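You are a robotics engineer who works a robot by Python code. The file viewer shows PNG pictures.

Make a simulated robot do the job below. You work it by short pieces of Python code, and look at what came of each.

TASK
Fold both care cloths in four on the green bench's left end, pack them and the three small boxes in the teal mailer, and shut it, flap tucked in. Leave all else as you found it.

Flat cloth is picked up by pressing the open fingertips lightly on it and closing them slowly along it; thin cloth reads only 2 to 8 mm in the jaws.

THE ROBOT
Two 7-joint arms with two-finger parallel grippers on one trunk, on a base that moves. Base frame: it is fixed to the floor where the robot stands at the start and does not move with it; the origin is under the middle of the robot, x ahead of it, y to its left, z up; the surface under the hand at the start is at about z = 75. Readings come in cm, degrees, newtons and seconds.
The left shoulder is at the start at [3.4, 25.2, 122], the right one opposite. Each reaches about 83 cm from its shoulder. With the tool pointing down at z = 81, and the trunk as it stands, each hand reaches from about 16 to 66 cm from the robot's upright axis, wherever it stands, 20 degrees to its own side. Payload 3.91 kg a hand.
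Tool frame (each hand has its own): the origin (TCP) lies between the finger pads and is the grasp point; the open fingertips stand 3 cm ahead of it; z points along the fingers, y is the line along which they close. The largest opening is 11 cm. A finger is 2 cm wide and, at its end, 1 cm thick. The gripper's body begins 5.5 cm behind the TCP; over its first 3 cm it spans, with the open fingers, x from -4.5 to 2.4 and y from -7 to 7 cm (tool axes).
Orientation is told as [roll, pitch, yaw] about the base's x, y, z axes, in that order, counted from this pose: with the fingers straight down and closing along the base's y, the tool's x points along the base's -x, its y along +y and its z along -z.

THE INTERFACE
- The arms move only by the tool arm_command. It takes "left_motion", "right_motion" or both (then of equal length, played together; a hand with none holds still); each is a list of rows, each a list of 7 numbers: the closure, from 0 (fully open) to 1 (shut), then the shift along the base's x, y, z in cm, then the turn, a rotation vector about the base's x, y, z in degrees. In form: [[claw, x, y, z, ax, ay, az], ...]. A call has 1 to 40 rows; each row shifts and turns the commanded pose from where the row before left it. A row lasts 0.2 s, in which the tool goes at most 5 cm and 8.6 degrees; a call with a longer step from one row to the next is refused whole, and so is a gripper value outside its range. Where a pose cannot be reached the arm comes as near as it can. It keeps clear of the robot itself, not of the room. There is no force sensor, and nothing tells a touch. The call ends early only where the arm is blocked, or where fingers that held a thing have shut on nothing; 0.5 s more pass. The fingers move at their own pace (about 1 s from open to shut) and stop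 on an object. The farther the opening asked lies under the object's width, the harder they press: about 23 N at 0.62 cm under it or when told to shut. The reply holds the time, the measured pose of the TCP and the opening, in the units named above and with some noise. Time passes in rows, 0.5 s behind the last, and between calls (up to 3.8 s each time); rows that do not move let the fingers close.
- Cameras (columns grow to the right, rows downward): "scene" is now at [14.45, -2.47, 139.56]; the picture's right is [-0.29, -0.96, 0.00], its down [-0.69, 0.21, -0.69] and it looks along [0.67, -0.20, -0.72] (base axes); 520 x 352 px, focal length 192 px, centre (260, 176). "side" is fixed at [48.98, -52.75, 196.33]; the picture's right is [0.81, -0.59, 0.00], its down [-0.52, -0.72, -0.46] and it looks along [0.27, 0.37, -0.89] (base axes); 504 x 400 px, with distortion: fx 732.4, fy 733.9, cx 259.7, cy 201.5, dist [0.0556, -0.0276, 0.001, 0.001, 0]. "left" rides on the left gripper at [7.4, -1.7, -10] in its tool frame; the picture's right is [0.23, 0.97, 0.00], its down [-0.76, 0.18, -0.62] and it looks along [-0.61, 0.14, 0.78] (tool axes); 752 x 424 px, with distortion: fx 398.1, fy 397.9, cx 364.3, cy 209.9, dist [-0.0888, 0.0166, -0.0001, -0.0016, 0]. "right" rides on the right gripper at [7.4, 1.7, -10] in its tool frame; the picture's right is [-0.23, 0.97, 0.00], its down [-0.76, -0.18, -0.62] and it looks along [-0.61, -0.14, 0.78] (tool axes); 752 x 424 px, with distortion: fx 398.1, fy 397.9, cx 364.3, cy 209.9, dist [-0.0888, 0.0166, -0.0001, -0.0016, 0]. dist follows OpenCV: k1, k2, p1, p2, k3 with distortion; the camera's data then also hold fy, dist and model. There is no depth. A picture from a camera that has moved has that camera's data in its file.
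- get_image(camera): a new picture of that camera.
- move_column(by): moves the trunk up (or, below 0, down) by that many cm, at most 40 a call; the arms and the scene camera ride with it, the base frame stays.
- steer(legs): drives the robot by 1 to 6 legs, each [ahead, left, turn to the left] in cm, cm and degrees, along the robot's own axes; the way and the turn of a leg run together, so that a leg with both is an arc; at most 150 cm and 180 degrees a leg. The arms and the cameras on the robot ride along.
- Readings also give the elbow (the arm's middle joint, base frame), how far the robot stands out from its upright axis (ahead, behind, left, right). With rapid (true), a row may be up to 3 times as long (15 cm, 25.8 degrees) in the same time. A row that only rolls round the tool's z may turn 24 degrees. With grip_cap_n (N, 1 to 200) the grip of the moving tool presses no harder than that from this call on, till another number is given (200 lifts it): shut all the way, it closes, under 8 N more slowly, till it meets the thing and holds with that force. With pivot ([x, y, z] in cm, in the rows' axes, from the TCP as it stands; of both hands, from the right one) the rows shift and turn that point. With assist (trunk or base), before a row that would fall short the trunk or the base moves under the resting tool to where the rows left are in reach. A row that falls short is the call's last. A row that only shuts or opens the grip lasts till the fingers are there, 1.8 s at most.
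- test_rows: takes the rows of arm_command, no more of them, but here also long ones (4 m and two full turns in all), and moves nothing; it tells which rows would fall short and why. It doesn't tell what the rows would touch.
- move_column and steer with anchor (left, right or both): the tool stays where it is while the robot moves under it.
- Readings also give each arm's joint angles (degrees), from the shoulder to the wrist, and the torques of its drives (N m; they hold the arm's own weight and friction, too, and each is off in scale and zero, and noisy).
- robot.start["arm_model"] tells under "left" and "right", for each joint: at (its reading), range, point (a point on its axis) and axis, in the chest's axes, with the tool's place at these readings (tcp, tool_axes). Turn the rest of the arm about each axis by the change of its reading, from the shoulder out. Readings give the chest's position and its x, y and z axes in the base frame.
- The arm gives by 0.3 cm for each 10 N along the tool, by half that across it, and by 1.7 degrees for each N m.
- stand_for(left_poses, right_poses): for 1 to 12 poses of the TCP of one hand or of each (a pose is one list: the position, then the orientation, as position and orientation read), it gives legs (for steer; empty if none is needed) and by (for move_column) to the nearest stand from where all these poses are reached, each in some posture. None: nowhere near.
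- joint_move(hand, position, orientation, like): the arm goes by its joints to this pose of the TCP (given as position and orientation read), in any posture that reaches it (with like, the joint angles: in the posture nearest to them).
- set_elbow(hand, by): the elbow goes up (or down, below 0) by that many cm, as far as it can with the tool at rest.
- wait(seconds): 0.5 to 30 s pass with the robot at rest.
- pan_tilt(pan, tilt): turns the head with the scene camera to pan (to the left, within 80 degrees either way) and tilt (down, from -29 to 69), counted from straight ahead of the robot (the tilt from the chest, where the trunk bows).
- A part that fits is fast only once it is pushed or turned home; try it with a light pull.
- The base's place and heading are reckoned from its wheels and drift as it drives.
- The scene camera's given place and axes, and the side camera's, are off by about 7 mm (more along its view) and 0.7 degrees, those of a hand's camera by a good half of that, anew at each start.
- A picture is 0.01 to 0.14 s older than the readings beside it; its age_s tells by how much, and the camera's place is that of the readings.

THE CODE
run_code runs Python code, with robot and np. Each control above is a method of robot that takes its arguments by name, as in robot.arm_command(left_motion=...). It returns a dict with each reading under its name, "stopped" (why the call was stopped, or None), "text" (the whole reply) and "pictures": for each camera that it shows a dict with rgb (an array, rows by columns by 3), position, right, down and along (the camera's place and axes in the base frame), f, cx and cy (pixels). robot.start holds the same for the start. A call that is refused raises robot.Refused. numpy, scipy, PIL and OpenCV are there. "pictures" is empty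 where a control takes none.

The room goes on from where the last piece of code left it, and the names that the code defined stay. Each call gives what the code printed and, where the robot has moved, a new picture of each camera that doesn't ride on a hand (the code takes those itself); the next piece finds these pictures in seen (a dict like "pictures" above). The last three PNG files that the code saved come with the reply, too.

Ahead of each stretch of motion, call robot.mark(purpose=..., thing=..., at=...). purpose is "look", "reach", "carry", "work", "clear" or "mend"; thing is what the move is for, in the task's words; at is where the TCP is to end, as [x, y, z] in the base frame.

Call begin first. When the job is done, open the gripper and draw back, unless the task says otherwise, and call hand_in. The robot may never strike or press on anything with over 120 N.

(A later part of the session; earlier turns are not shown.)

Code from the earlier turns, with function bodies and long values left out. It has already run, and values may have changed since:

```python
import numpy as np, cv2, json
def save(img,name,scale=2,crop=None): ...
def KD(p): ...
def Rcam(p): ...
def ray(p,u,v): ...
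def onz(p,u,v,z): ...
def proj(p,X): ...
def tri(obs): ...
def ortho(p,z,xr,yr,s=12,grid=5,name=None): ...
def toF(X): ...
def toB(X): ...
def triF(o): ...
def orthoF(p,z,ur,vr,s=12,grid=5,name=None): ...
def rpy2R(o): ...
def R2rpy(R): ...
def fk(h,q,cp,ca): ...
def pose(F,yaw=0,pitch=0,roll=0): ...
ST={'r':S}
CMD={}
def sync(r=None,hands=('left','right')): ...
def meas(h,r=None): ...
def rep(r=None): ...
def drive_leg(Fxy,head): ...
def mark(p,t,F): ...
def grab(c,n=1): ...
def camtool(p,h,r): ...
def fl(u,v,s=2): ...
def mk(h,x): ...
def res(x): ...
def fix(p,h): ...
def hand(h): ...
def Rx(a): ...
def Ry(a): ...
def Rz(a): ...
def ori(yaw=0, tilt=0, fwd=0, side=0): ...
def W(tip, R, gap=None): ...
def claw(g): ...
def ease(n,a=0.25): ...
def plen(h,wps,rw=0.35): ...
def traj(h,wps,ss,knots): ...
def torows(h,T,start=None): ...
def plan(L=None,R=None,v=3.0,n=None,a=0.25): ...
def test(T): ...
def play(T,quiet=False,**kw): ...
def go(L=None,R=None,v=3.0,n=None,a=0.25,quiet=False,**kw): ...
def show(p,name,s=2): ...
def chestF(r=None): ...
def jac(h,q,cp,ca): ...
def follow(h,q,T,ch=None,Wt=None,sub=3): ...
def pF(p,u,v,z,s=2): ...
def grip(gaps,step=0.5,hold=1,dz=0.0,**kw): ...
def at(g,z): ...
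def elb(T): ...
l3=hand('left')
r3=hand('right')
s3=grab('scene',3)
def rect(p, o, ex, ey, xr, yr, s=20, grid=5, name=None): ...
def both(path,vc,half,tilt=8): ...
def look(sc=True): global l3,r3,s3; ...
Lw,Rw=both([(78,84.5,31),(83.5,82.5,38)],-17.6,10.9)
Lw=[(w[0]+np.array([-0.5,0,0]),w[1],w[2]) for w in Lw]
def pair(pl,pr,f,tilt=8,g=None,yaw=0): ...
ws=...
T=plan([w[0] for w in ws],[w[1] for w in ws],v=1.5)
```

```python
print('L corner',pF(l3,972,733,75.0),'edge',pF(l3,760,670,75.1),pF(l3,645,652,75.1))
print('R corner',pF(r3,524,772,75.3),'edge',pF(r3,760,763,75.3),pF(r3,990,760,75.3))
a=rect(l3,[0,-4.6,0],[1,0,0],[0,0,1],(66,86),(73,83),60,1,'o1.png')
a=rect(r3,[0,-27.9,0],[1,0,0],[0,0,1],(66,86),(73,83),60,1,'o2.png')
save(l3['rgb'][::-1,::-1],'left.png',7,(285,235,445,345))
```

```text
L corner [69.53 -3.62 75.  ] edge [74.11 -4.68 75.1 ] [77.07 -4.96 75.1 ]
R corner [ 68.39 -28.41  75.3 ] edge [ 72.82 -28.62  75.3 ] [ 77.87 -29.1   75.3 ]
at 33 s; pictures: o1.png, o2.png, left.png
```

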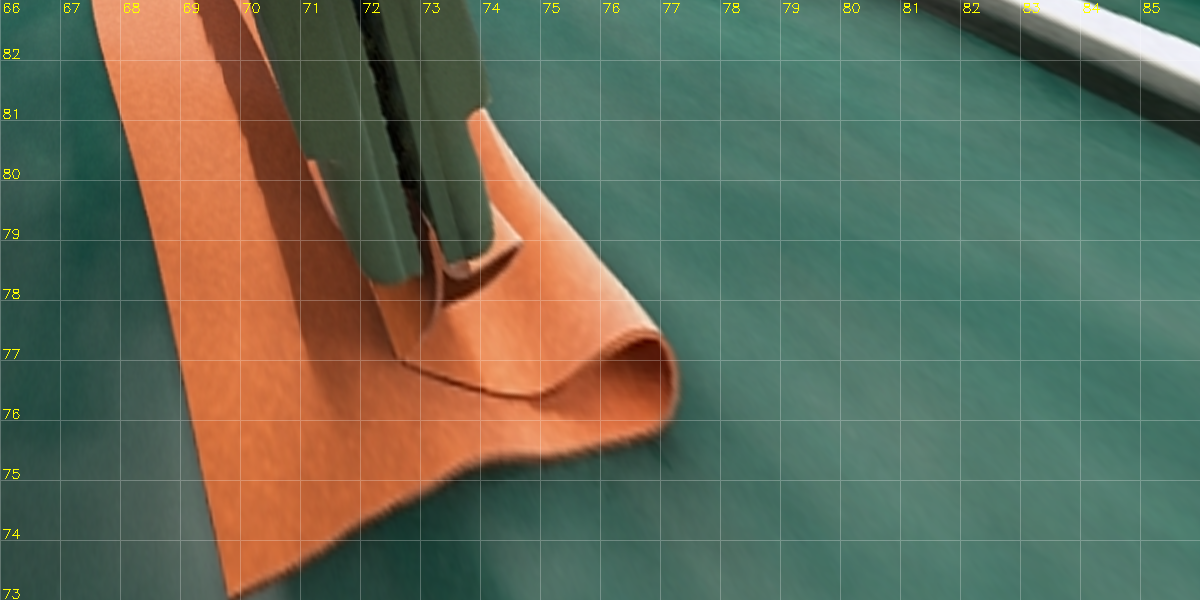

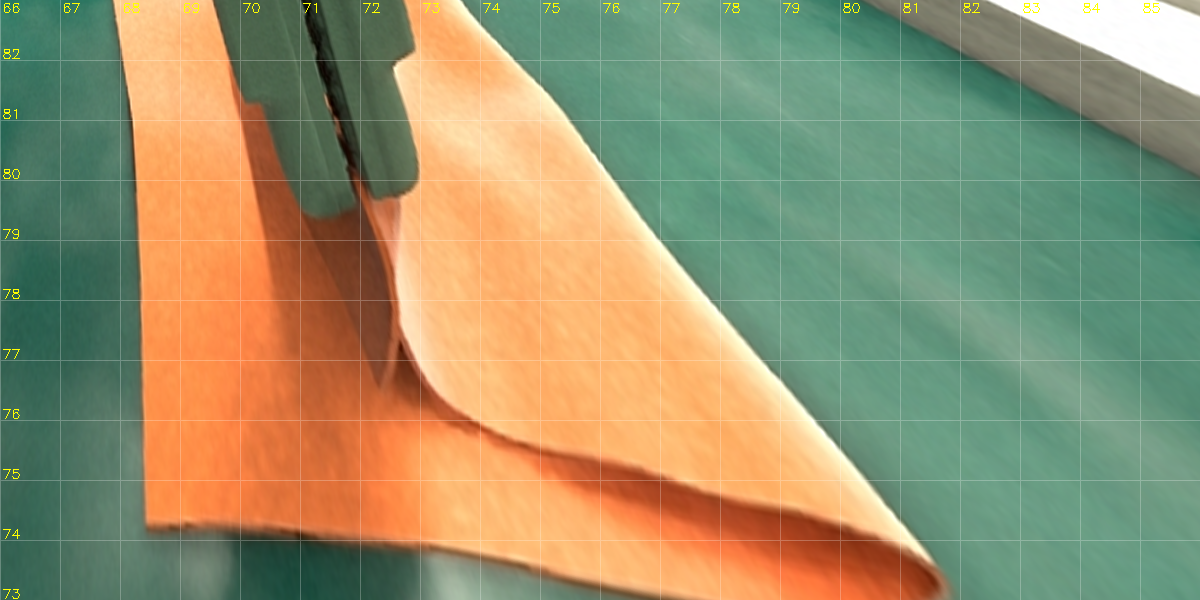

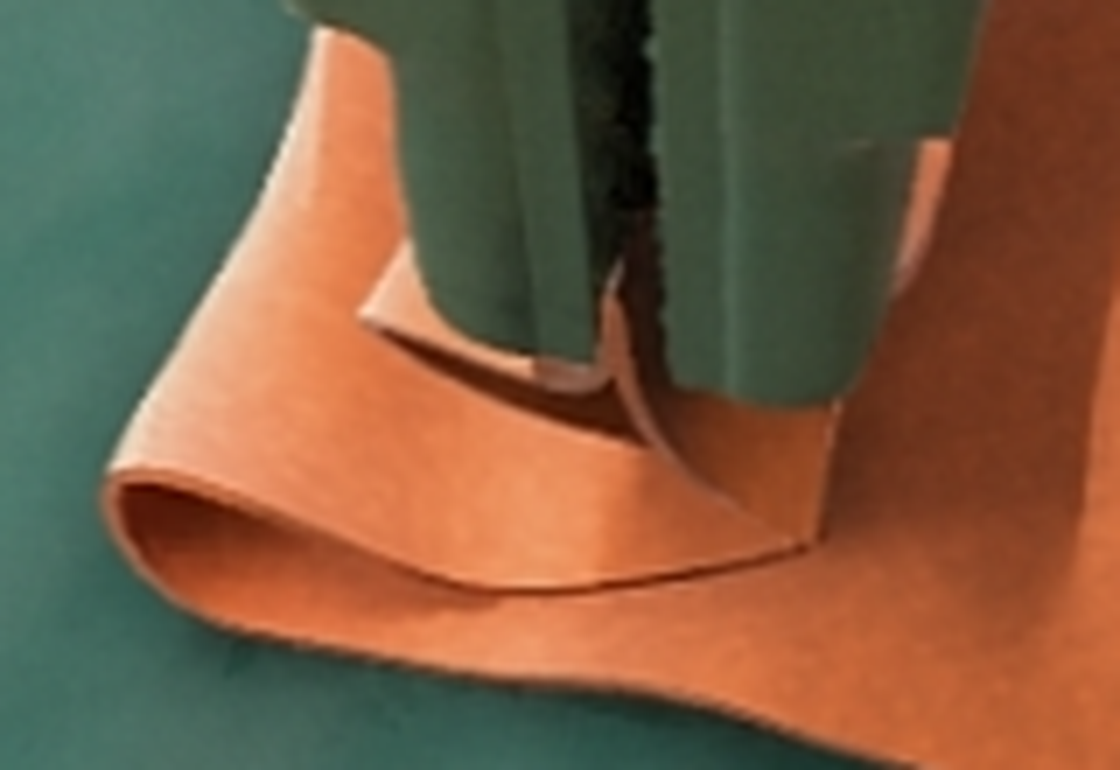

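```python
Lw=[W([77,-6.0,84.3],ori(-90,8,34)),W([82.8,-6.6,80.8],ori(-90,8,52))]
Rw=[W([76.3,-26.5,83.6],ori(90,8,24)),W([80,-26.9,84],ori(90,8,30))]
T=plan(Lw,Rw,v=1.6); test(T)
mark('mend','orange care cloth',Lw[-1][0])
play(T)
look(); a=orthoF(s3,75,(55,95),(-40,8),22,5,'scene.png')
```

```text
test 10 rows: every row is in reach
l tcp [80.39 -6.28 82.62] tip [82.73 -6.7  80.79] err [-0.07 -0.09 -0.01] [-0.1 -0.  -0.1] gap 0.23 elb [ 42.  16. 100.] q [ 63  10 -62  61   4 -43 -31]
r tcp [ 78.52 -27.27  86.56] tip [ 80.01 -26.86  83.99] err [ 0.    0.04 -0.01] [-0.  -0.1 -0. ] gap 0.19 elb [ 45. -49. 108.] q [ 80  24 -78  69  50 -55 -42]
t 35.8 base [ 13.51 -12.3 ] -0.4 chest [ 15.13 -12.22 122.56] pitch 16.4 out [70.0, 28.0, 36.0, 44.0]
NOTE ["left joints allow a turn about the tool's z of: [210.0, -130.0]", "right joints allow a turn about the tool's z of: [260.0, -140.0]"]
at 36 s; pictures: scene, side, left.png, right.png, scene.png
```

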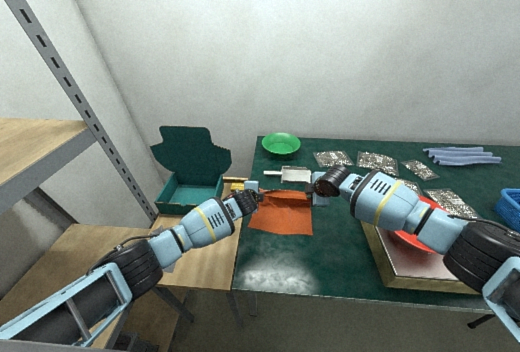

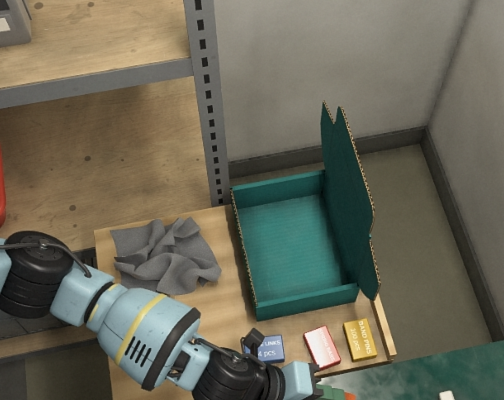

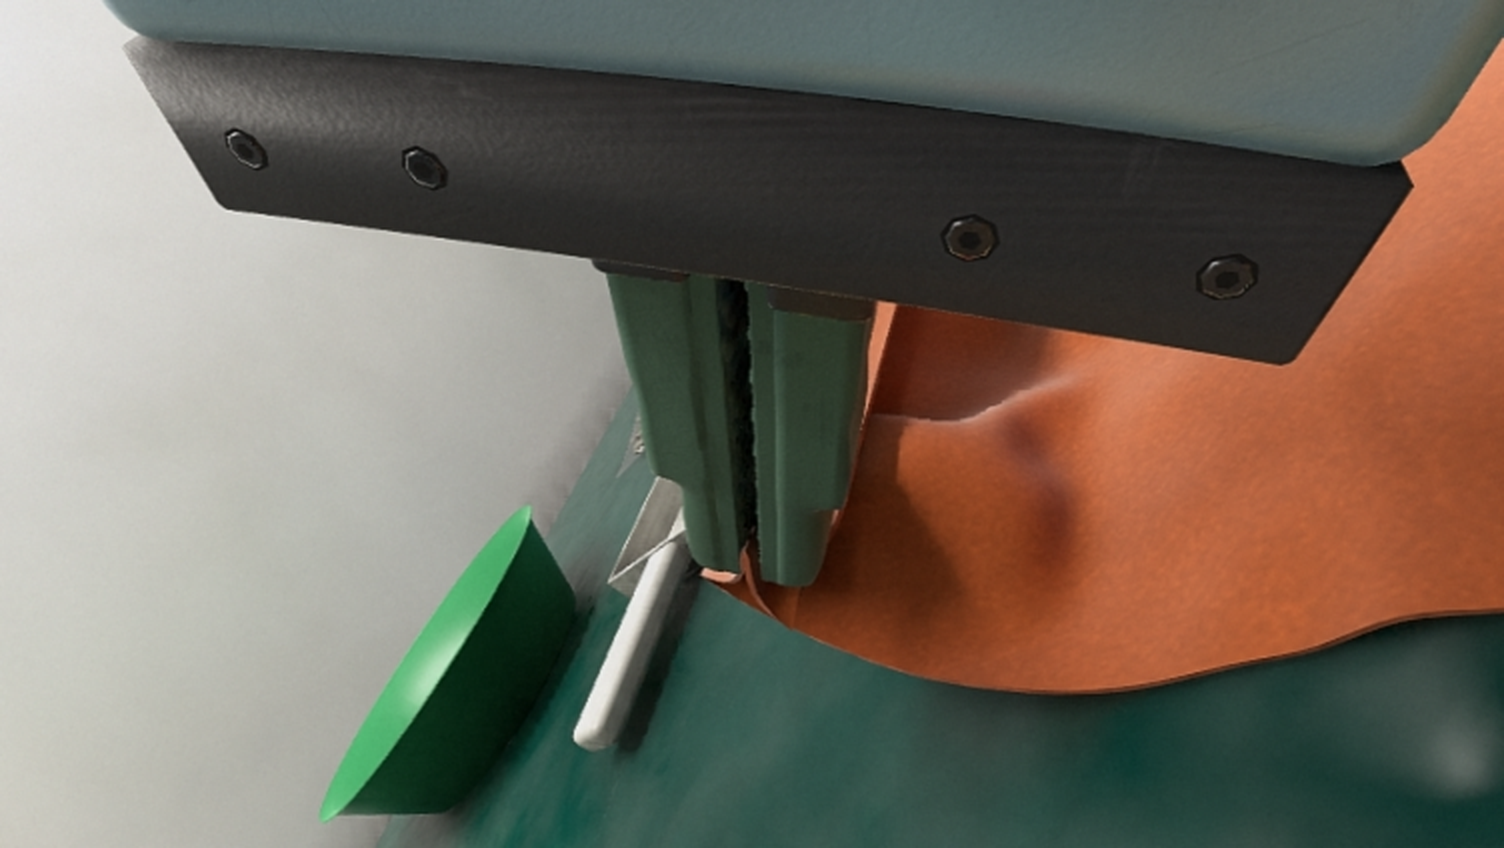

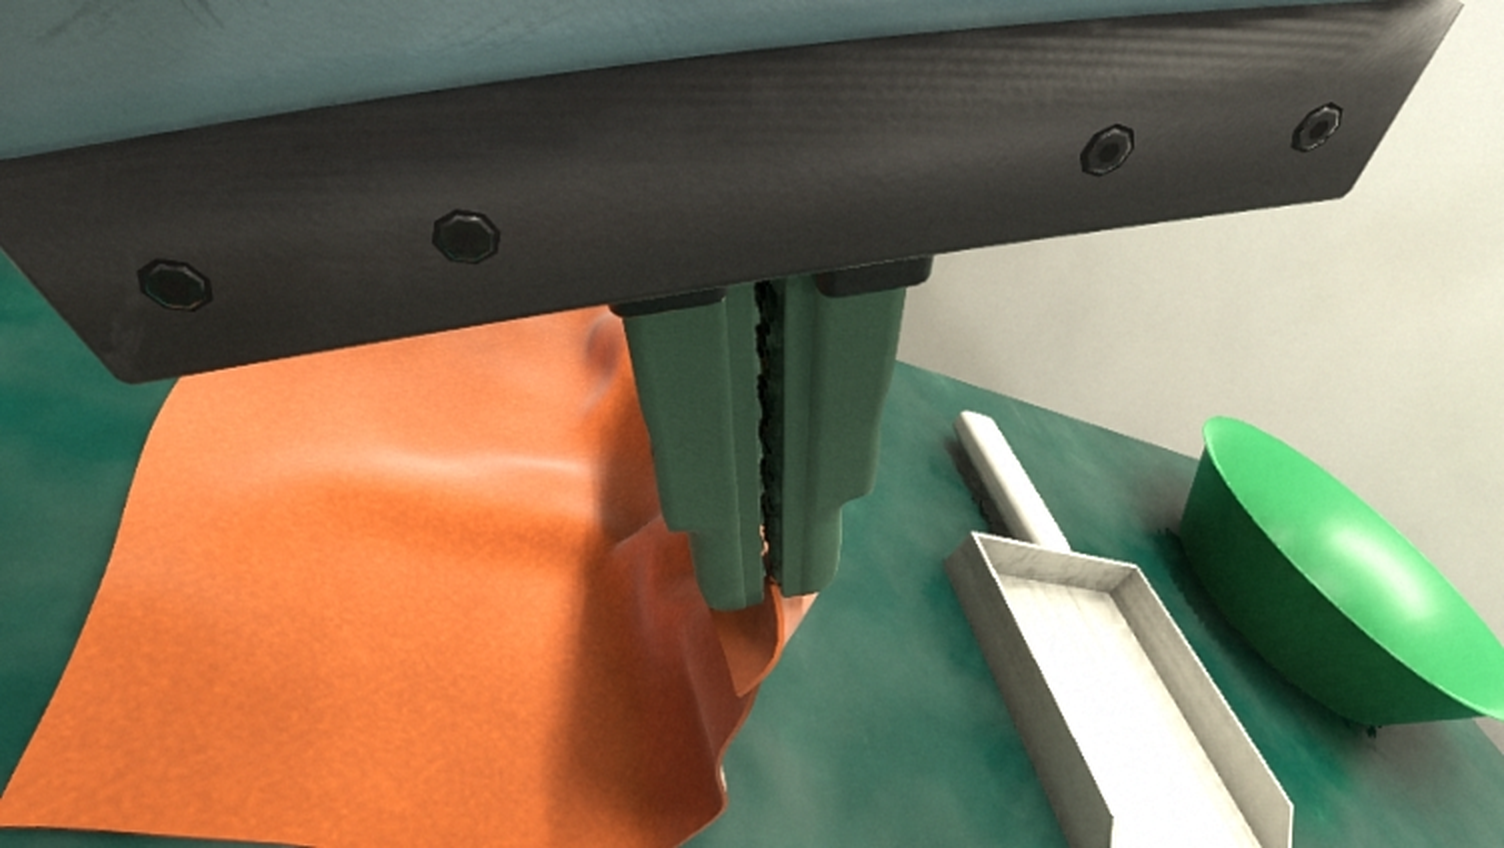

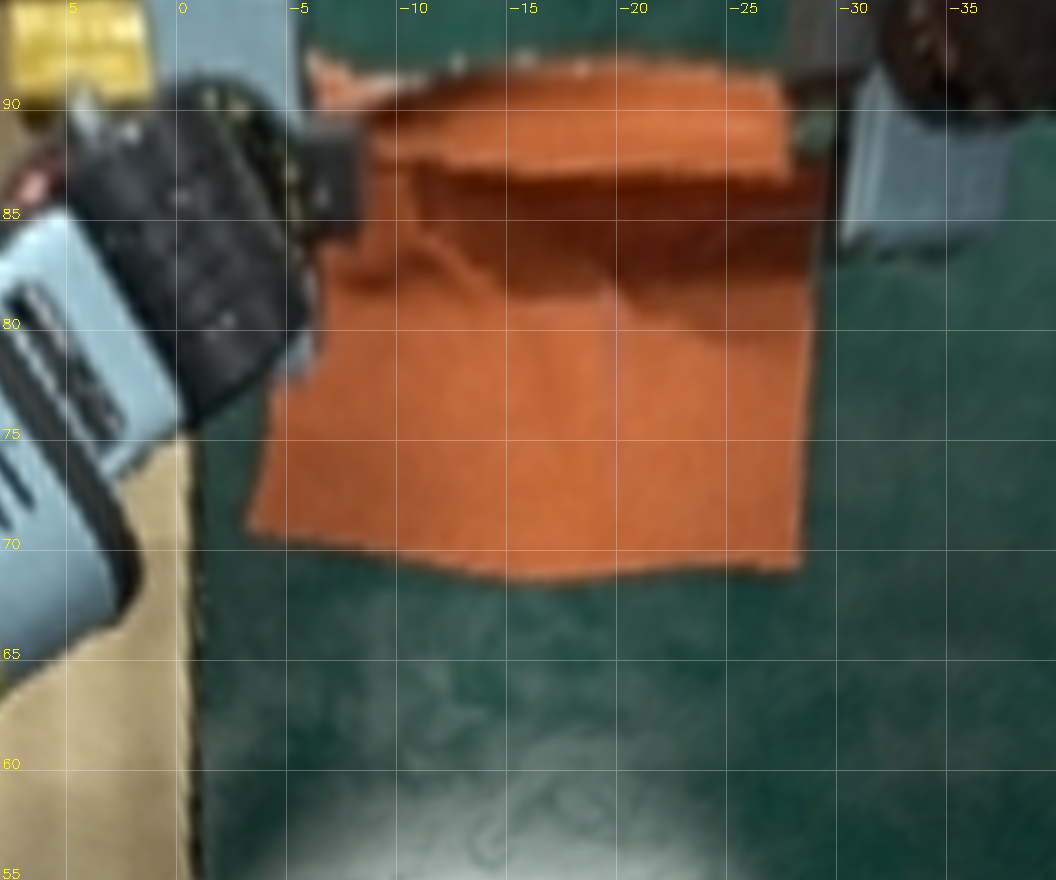

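```python
Lw=[W([80.2,-6.3,81.4],ori(-90,8,60)),W([77.2,-5.9,80.1],ori(-90,8,65)),W([74.8,-5.6,78.2],ori(-90,8,65))]
Rw=[W([77.5,-26.8,83.3],ori(90,8,26)),W([74.8,-26.6,81],ori(90,8,20)),W([72.6,-26.4,78.4],ori(90,8,15))]
T=plan(Lw,Rw,v=1.5); test(T); elb(T)
mark('work','orange care cloth',Lw[-1][0])
play(T)
look(); a=orthoF(s3,75,(55,95),(-40,8),22,5,'scene.png')
```

```text
test 8 rows: every row is in reach
l 0 elb [ 42.  16. 100.] wr [65. -3. 94.] q [ 61.  11. -61.  64.   1. -43. -29.] e 0.0
l 1 elb [40. 17. 98.] wr [63. -3. 93.] q [ 58.  12. -61.  68.  -5. -44. -25.] e 0.0
l 2 elb [39. 18. 97.] wr [61. -3. 92.] q [ 55.  14. -61.  72. -13. -44. -21.] e 0.0
l 4 elb [36. 19. 95.] wr [58. -3. 89.] q [ 49.  15. -60.  76. -24. -43. -15.] e 0.0
l 5 elb [36. 19. 95.] wr [56. -3. 89.] q [ 48.  16. -60.  77. -26. -43. -14.] e 0.0
l 6 elb [35. 19. 94.] wr [55. -3. 88.] q [ 46.  16. -60.  78. -28. -43. -13.] e 0.0
l 7 elb [35. 20. 94.] wr [55. -3. 87.] q [ 45.  16. -60.  78. -29. -43. -12.] e 0.0
r 0 elb [ 45. -49. 108.] wr [ 69. -30. 103.] q [ 80.  25. -79.  70.  51. -56. -42.] e 0.0
r 1 elb [ 45. -49. 108.] wr [ 68. -30. 103.] q [ 80.  25. -79.  72.  52. -57. -41.] e 0.0
r 2 elb [ 45. -50. 108.] wr [ 68. -30. 103.] q [ 79.  26. -79.  73.  53. -59. -41.] e 0.0
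r 4 elb [ 45. -49. 108.] wr [ 67. -30. 102.] q [ 78.  26. -79.  73.  56. -61. -42.] e 0.0
r 5 elb [ 44. -49. 107.] wr [ 67. -30. 101.] q [ 77.  26. -79.  72.  58. -62. -42.] e 0.0
r 6 elb [ 44. -49. 107.] wr [ 67. -29. 100.] q [ 77.  25. -80.  72.  59. -62. -43.] e 0.0
r 7 elb [ 44. -49. 107.] wr [ 67. -29.  99.] q [ 76.  25. -80.  71.  59. -63. -43.] e 0.0
l tcp [72.06 -5.22 79.49] tip [74.75 -5.64 78.23] err [-0.05 -0.04  0.03] [-0.   0.  -0.1] gap 0.23 elb [35. 20. 94.] q [ 46  16 -60  78 -29 -43 -12]
r tcp [ 71.73 -26.73  81.3 ] tip [ 72.49 -26.3   78.43] err [-0.11  0.09  0.03] [0.1 0.  0. ] gap 0.19 elb [ 44. -49. 107.] q [ 77  25 -80  72  60 -62 -43]
t 37.9 base [ 13.51 -12.3 ] -0.4 chest [ 15.14 -12.22 122.56] pitch 16.4 out [62.0, 28.0, 40.0, 44.0]
NOTE ["left joints allow a turn about the tool's z of: [230.0, -120.0]", "right joints allow a turn about the tool's z of: [260.0, -130.0]"]
at 38 s; pictures: scene, side, left.png, right.png, scene.png
```

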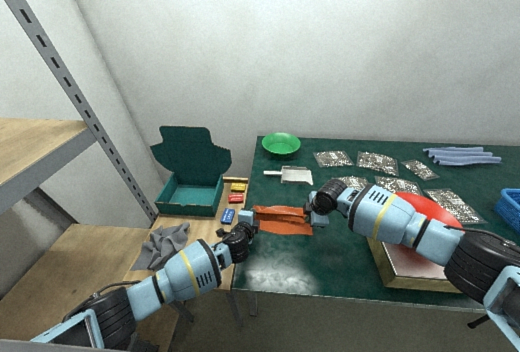

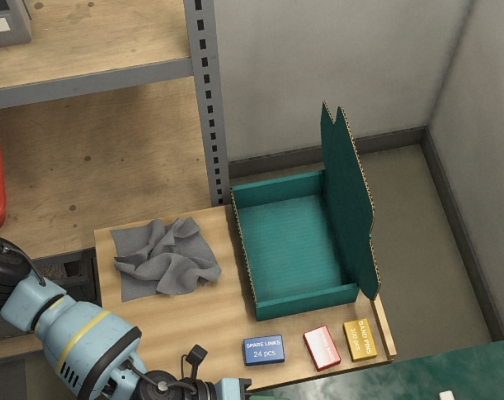

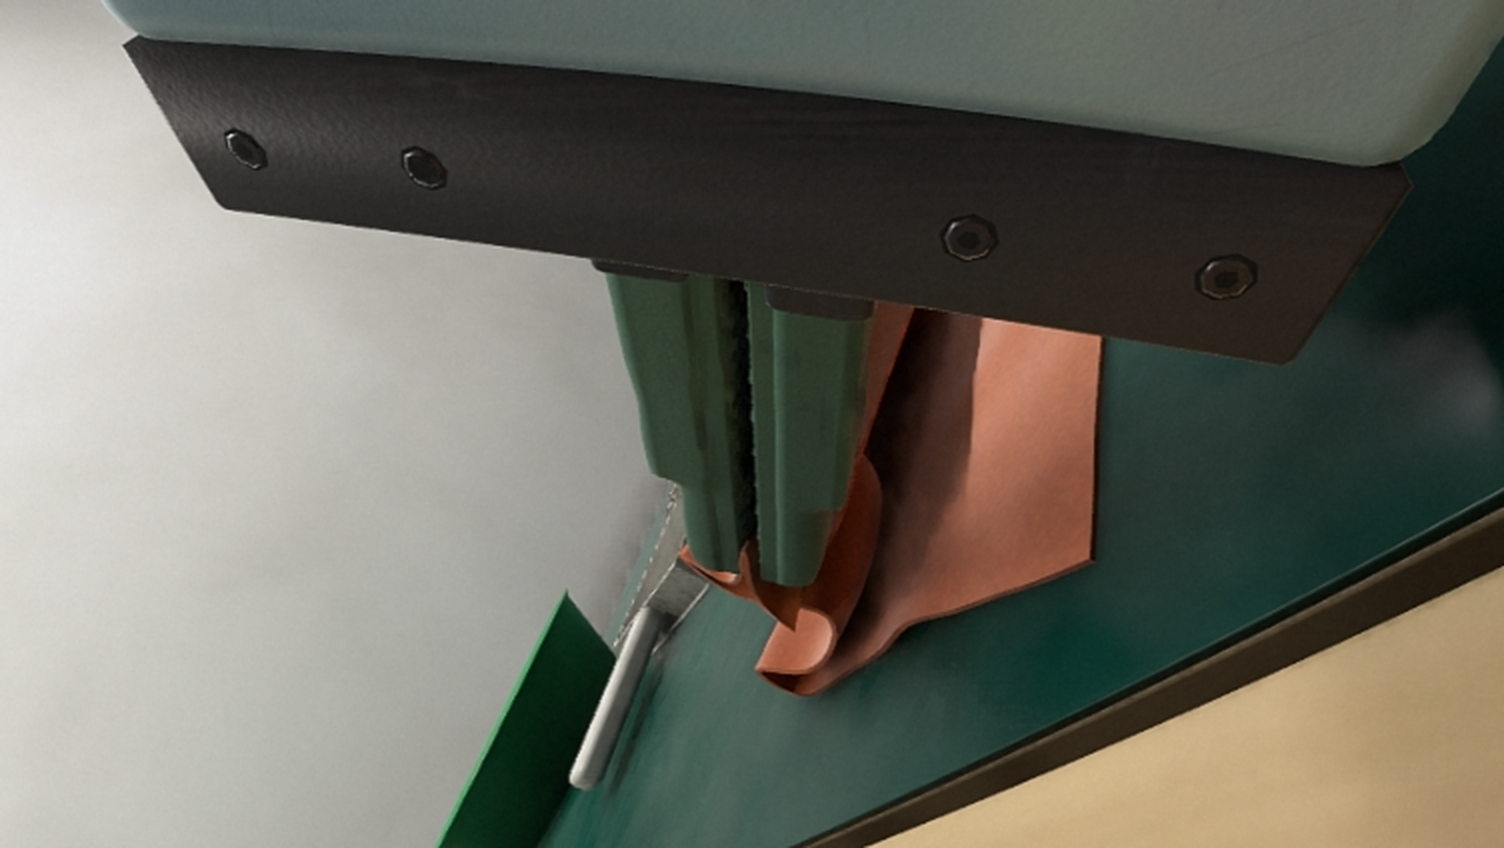

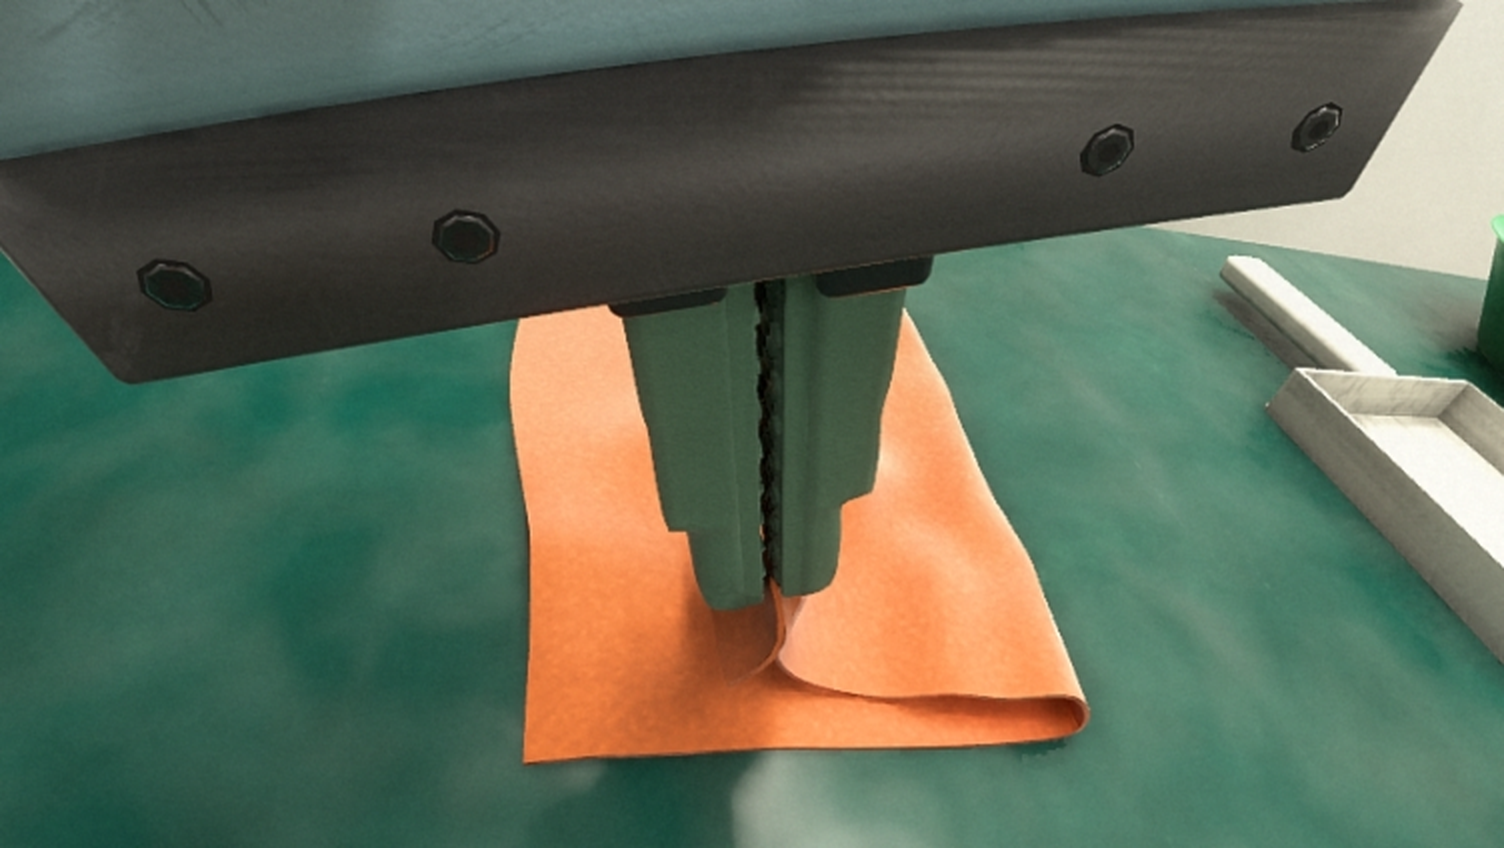

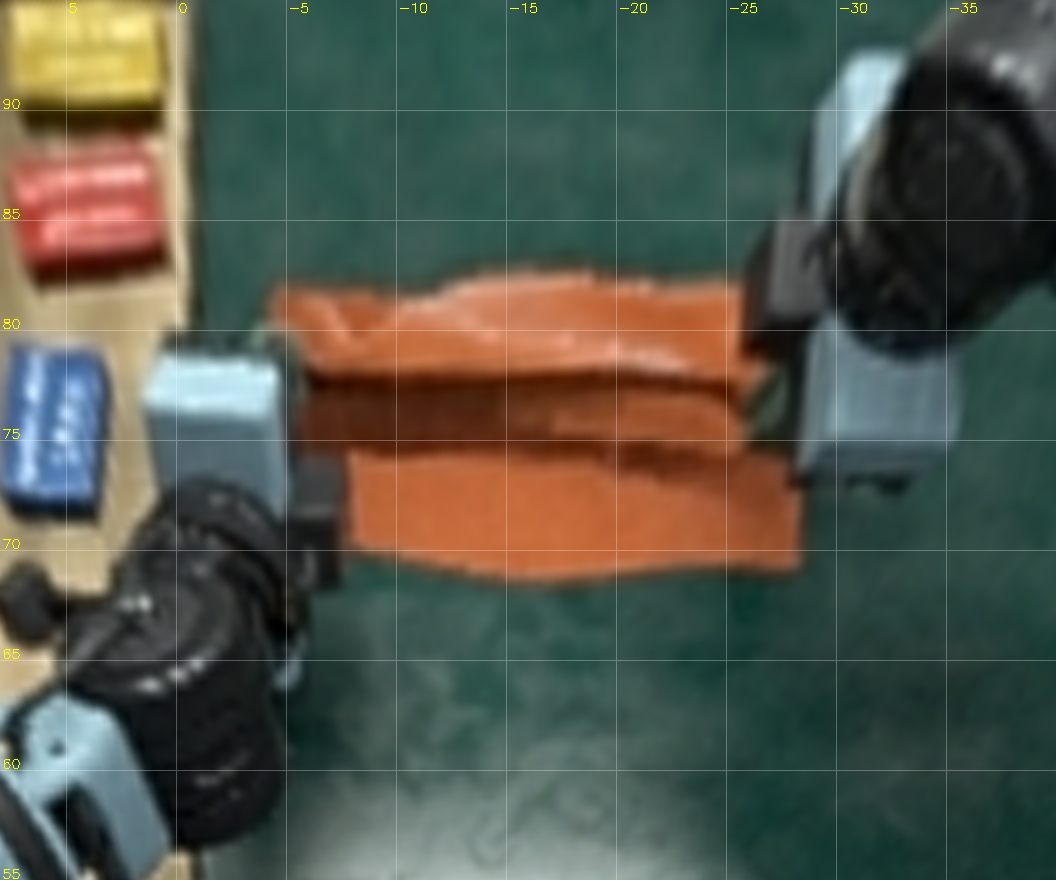

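```python
print('L fold',pF(l3,810,695,75.2),pF(l3,1093,562,75.1))
mark('work','orange care cloth',[71.3,-26.6,79])
go([W([74.0,-5.7,77.7],ori(-90,8,52))],[W([71.6,-26.4,76.1],ori(90,6,4))],v=1.2,quiet=True)
mark('clear','orange care cloth',[71.3,-26.6,79])
grip({'left':3.0,'right':3.0},step=0.6)
look(); a=orthoF(s3,75,(55,95),(-40,8),22,5,'scene.png')
```

```text
L fold [78.15 -4.74 75.2 ] [69.47 -3.43 75.1 ]
NOTE ["left joints allow a turn about the tool's z of: [220.0, -120.0]", "right joints allow a turn about the tool's z of: [260.0, -120.0]"]
l tcp [71.64 -5.3  79.54] tip [73.98 -5.73 77.72] err [-0.02 -0.02  0.01] [ 0.  -0.1 -0.1] gap 2.96 elb [37. 20. 96.] q [ 50  18 -62  81  -6 -51 -24]
r tcp [ 71.32 -26.69  79.12] tip [ 71.53 -26.37  76.14] err [-0.08  0.03  0.04] [ 0.1 -0.2  0.2] gap 2.96 elb [ 45. -45. 107.] q [ 77  18 -80  58  68 -69 -52]
t 41.4 base [ 13.51 -12.3 ] -0.4 chest [ 15.13 -12.22 122.56] pitch 16.4 out [63.0, 28.0, 40.0, 40.0]
NOTE ["left joints allow a turn about the tool's z of: [220.0, -120.0]", "right joints allow a turn about the tool's z of: [260.0, -120.0]"]
at 41 s; pictures: scene, side, left.png, right.png, scene.png
```

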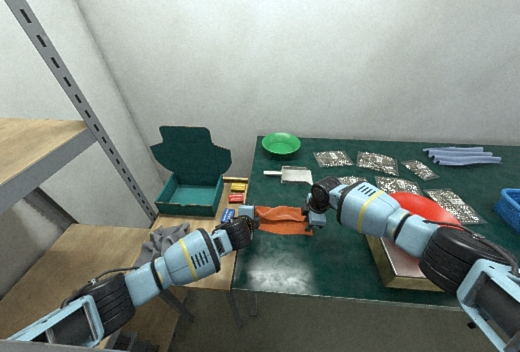

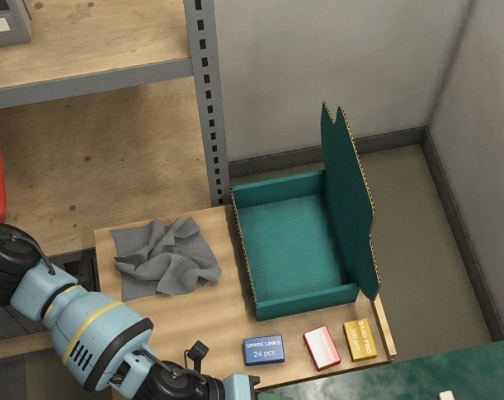

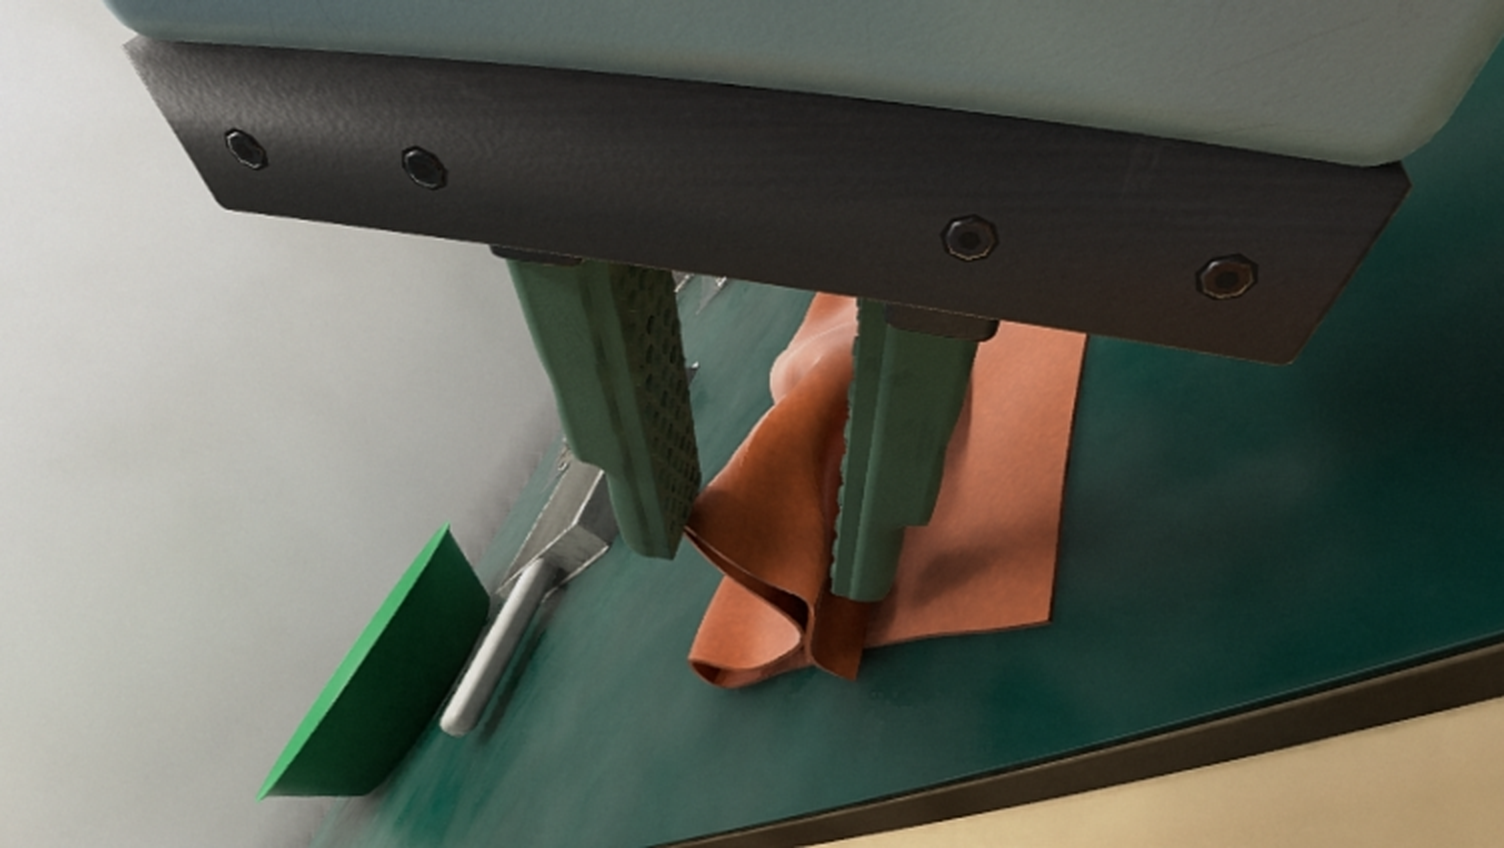

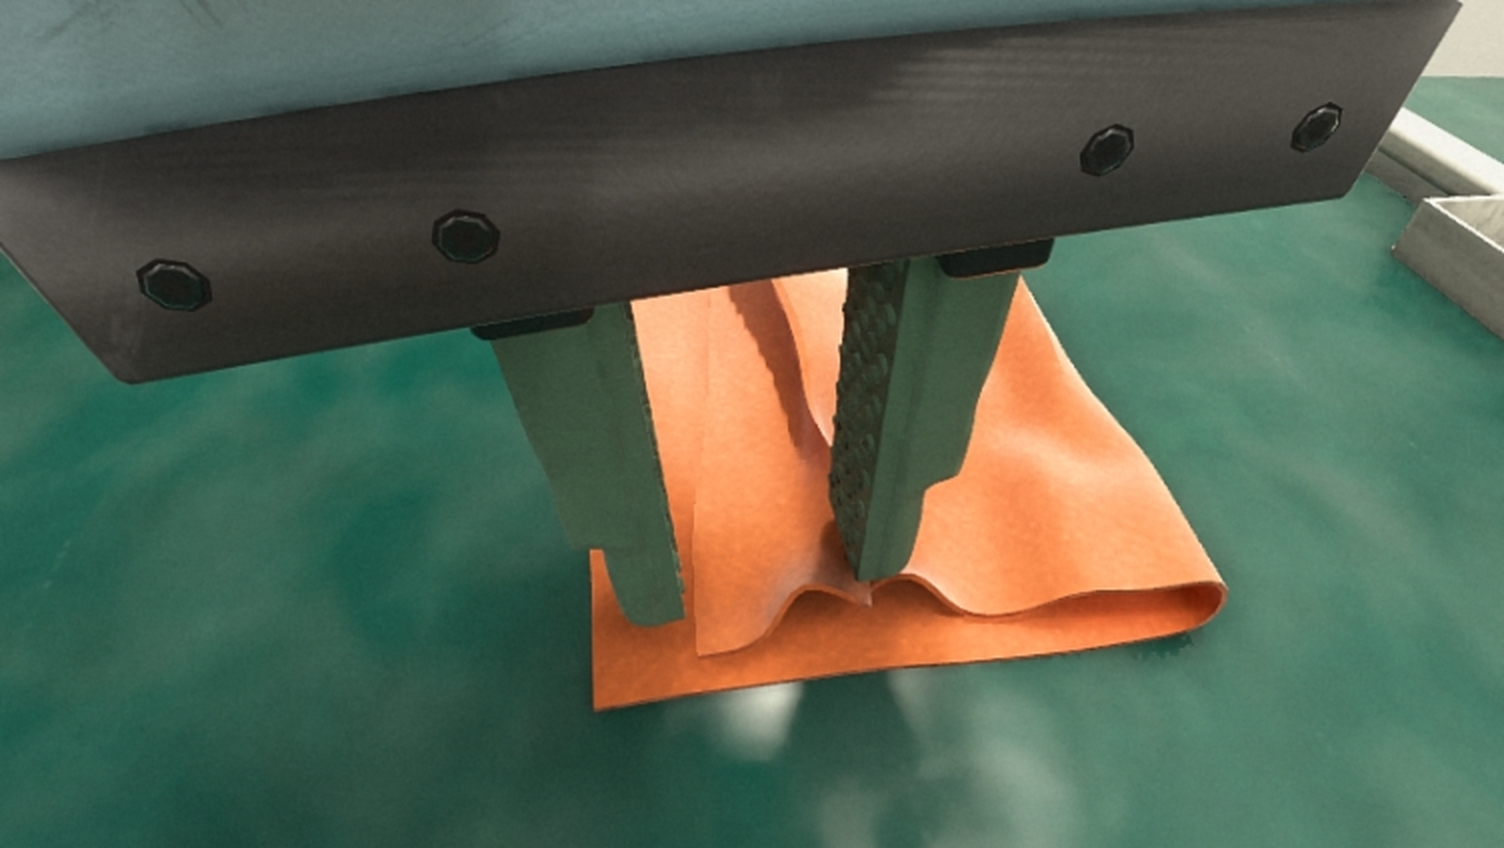

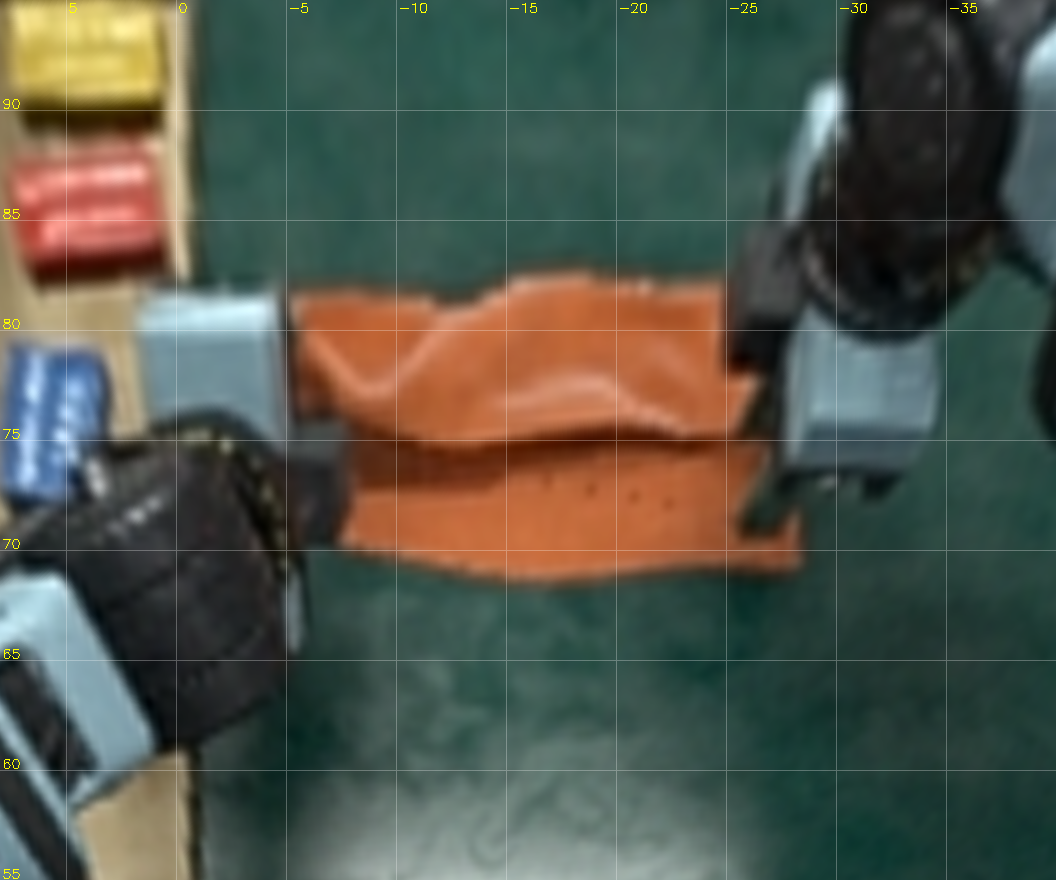

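```python
mark('clear','orange care cloth',[71,-5.3,84])
go([W([72.3,-5.5,80.2],ori(-90,8,42)),W([72.5,-5.5,81.5],ori(-90,8,20))],[W([71.4,-26.5,79],ori(90,6,4)),W([71.5,-27,82],ori(90,8,6))],v=2.5,quiet=True)
mark('reach','orange care cloth',CMD['left'][0])
r=robot.move_column(by=-12,anchor='both'); ST['r']=r; rep(); print(r['text'])
look(); a=orthoF(s3,75,(55,95),(-40,8),22,5,'scene.png')
```

```text
NOTE ["left joints allow a turn about the tool's z of: [150.0, -190.0]", "right joints allow a turn about the tool's z of: [260.0, -120.0]"]
l tcp [71.5  -5.12 84.39] tip [72.51 -5.54 81.6 ] err [ 0.02 -0.04  0.1 ] [ 0.   0.2 -0.1] gap 2.96 elb [48. 20. 91.] q [ 82  17 -50  96  41 -98 -37]
r tcp [ 71.15 -27.41  85.12] tip [ 71.48 -27.    82.17] err [-0.04  0.01  0.17] [-0.2 -0.2 -0.1] gap 2.96 elb [ 49. -53. 100.] q [101  32 -71  91  73 -88 -36]
t 45.6 base [ 13.51 -12.3 ] -0.4 chest [ 19.12 -12.25 110.12] pitch 30.4 out [63.0, 30.0, 40.0, 48.0]
time_s: 45.6
left_position: [63.53, -33.21, 84.39]
left_orientation: [20.0, -7.5, -116.3]
left_finger_gap: 2.96
left_joint angles: [82.3, 17.2, -50.1, 96.3, 40.7, -97.5, -37.2]
left_joint torques: [17.38, -0.21, 8.11, 3.15, -0.37, 0.48, -0.31]
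left_elbow: [52.0, -0.4, 90.58]
right_position: [54.32, -53.51, 85.12]
right_orientation: [-6.3, -7.8, 67.3]
right_finger_gap: 2.96
right_joint angles: [101.0, 32.1, -70.7, 90.6, 73.1, -88.5, -36.4]
right_joint torques: [19.78, 0.39, 8.41, 1.53, -0.15, -0.07, -0.12]
right_elbow: [23.69, -68.1, 100.17]
trunk travel left (down, up): [-35.4, 16.0]
robot x, y, heading: [7.48, -16.67, -23.9]
stands out: [63.0, 30.0, 40.0, 48.0]
chest position: [12.65, -18.86, 110.12]
chest axes: [[0.7881, -0.3505, -0.506], [0.4063, 0.9137, 0.0], [0.4623, -0.2056, 0.8625]]
head pan, tilt: [4.9, 42.1]
at 46 s; pictures: scene, side, left.png, right.png, scene.png
```

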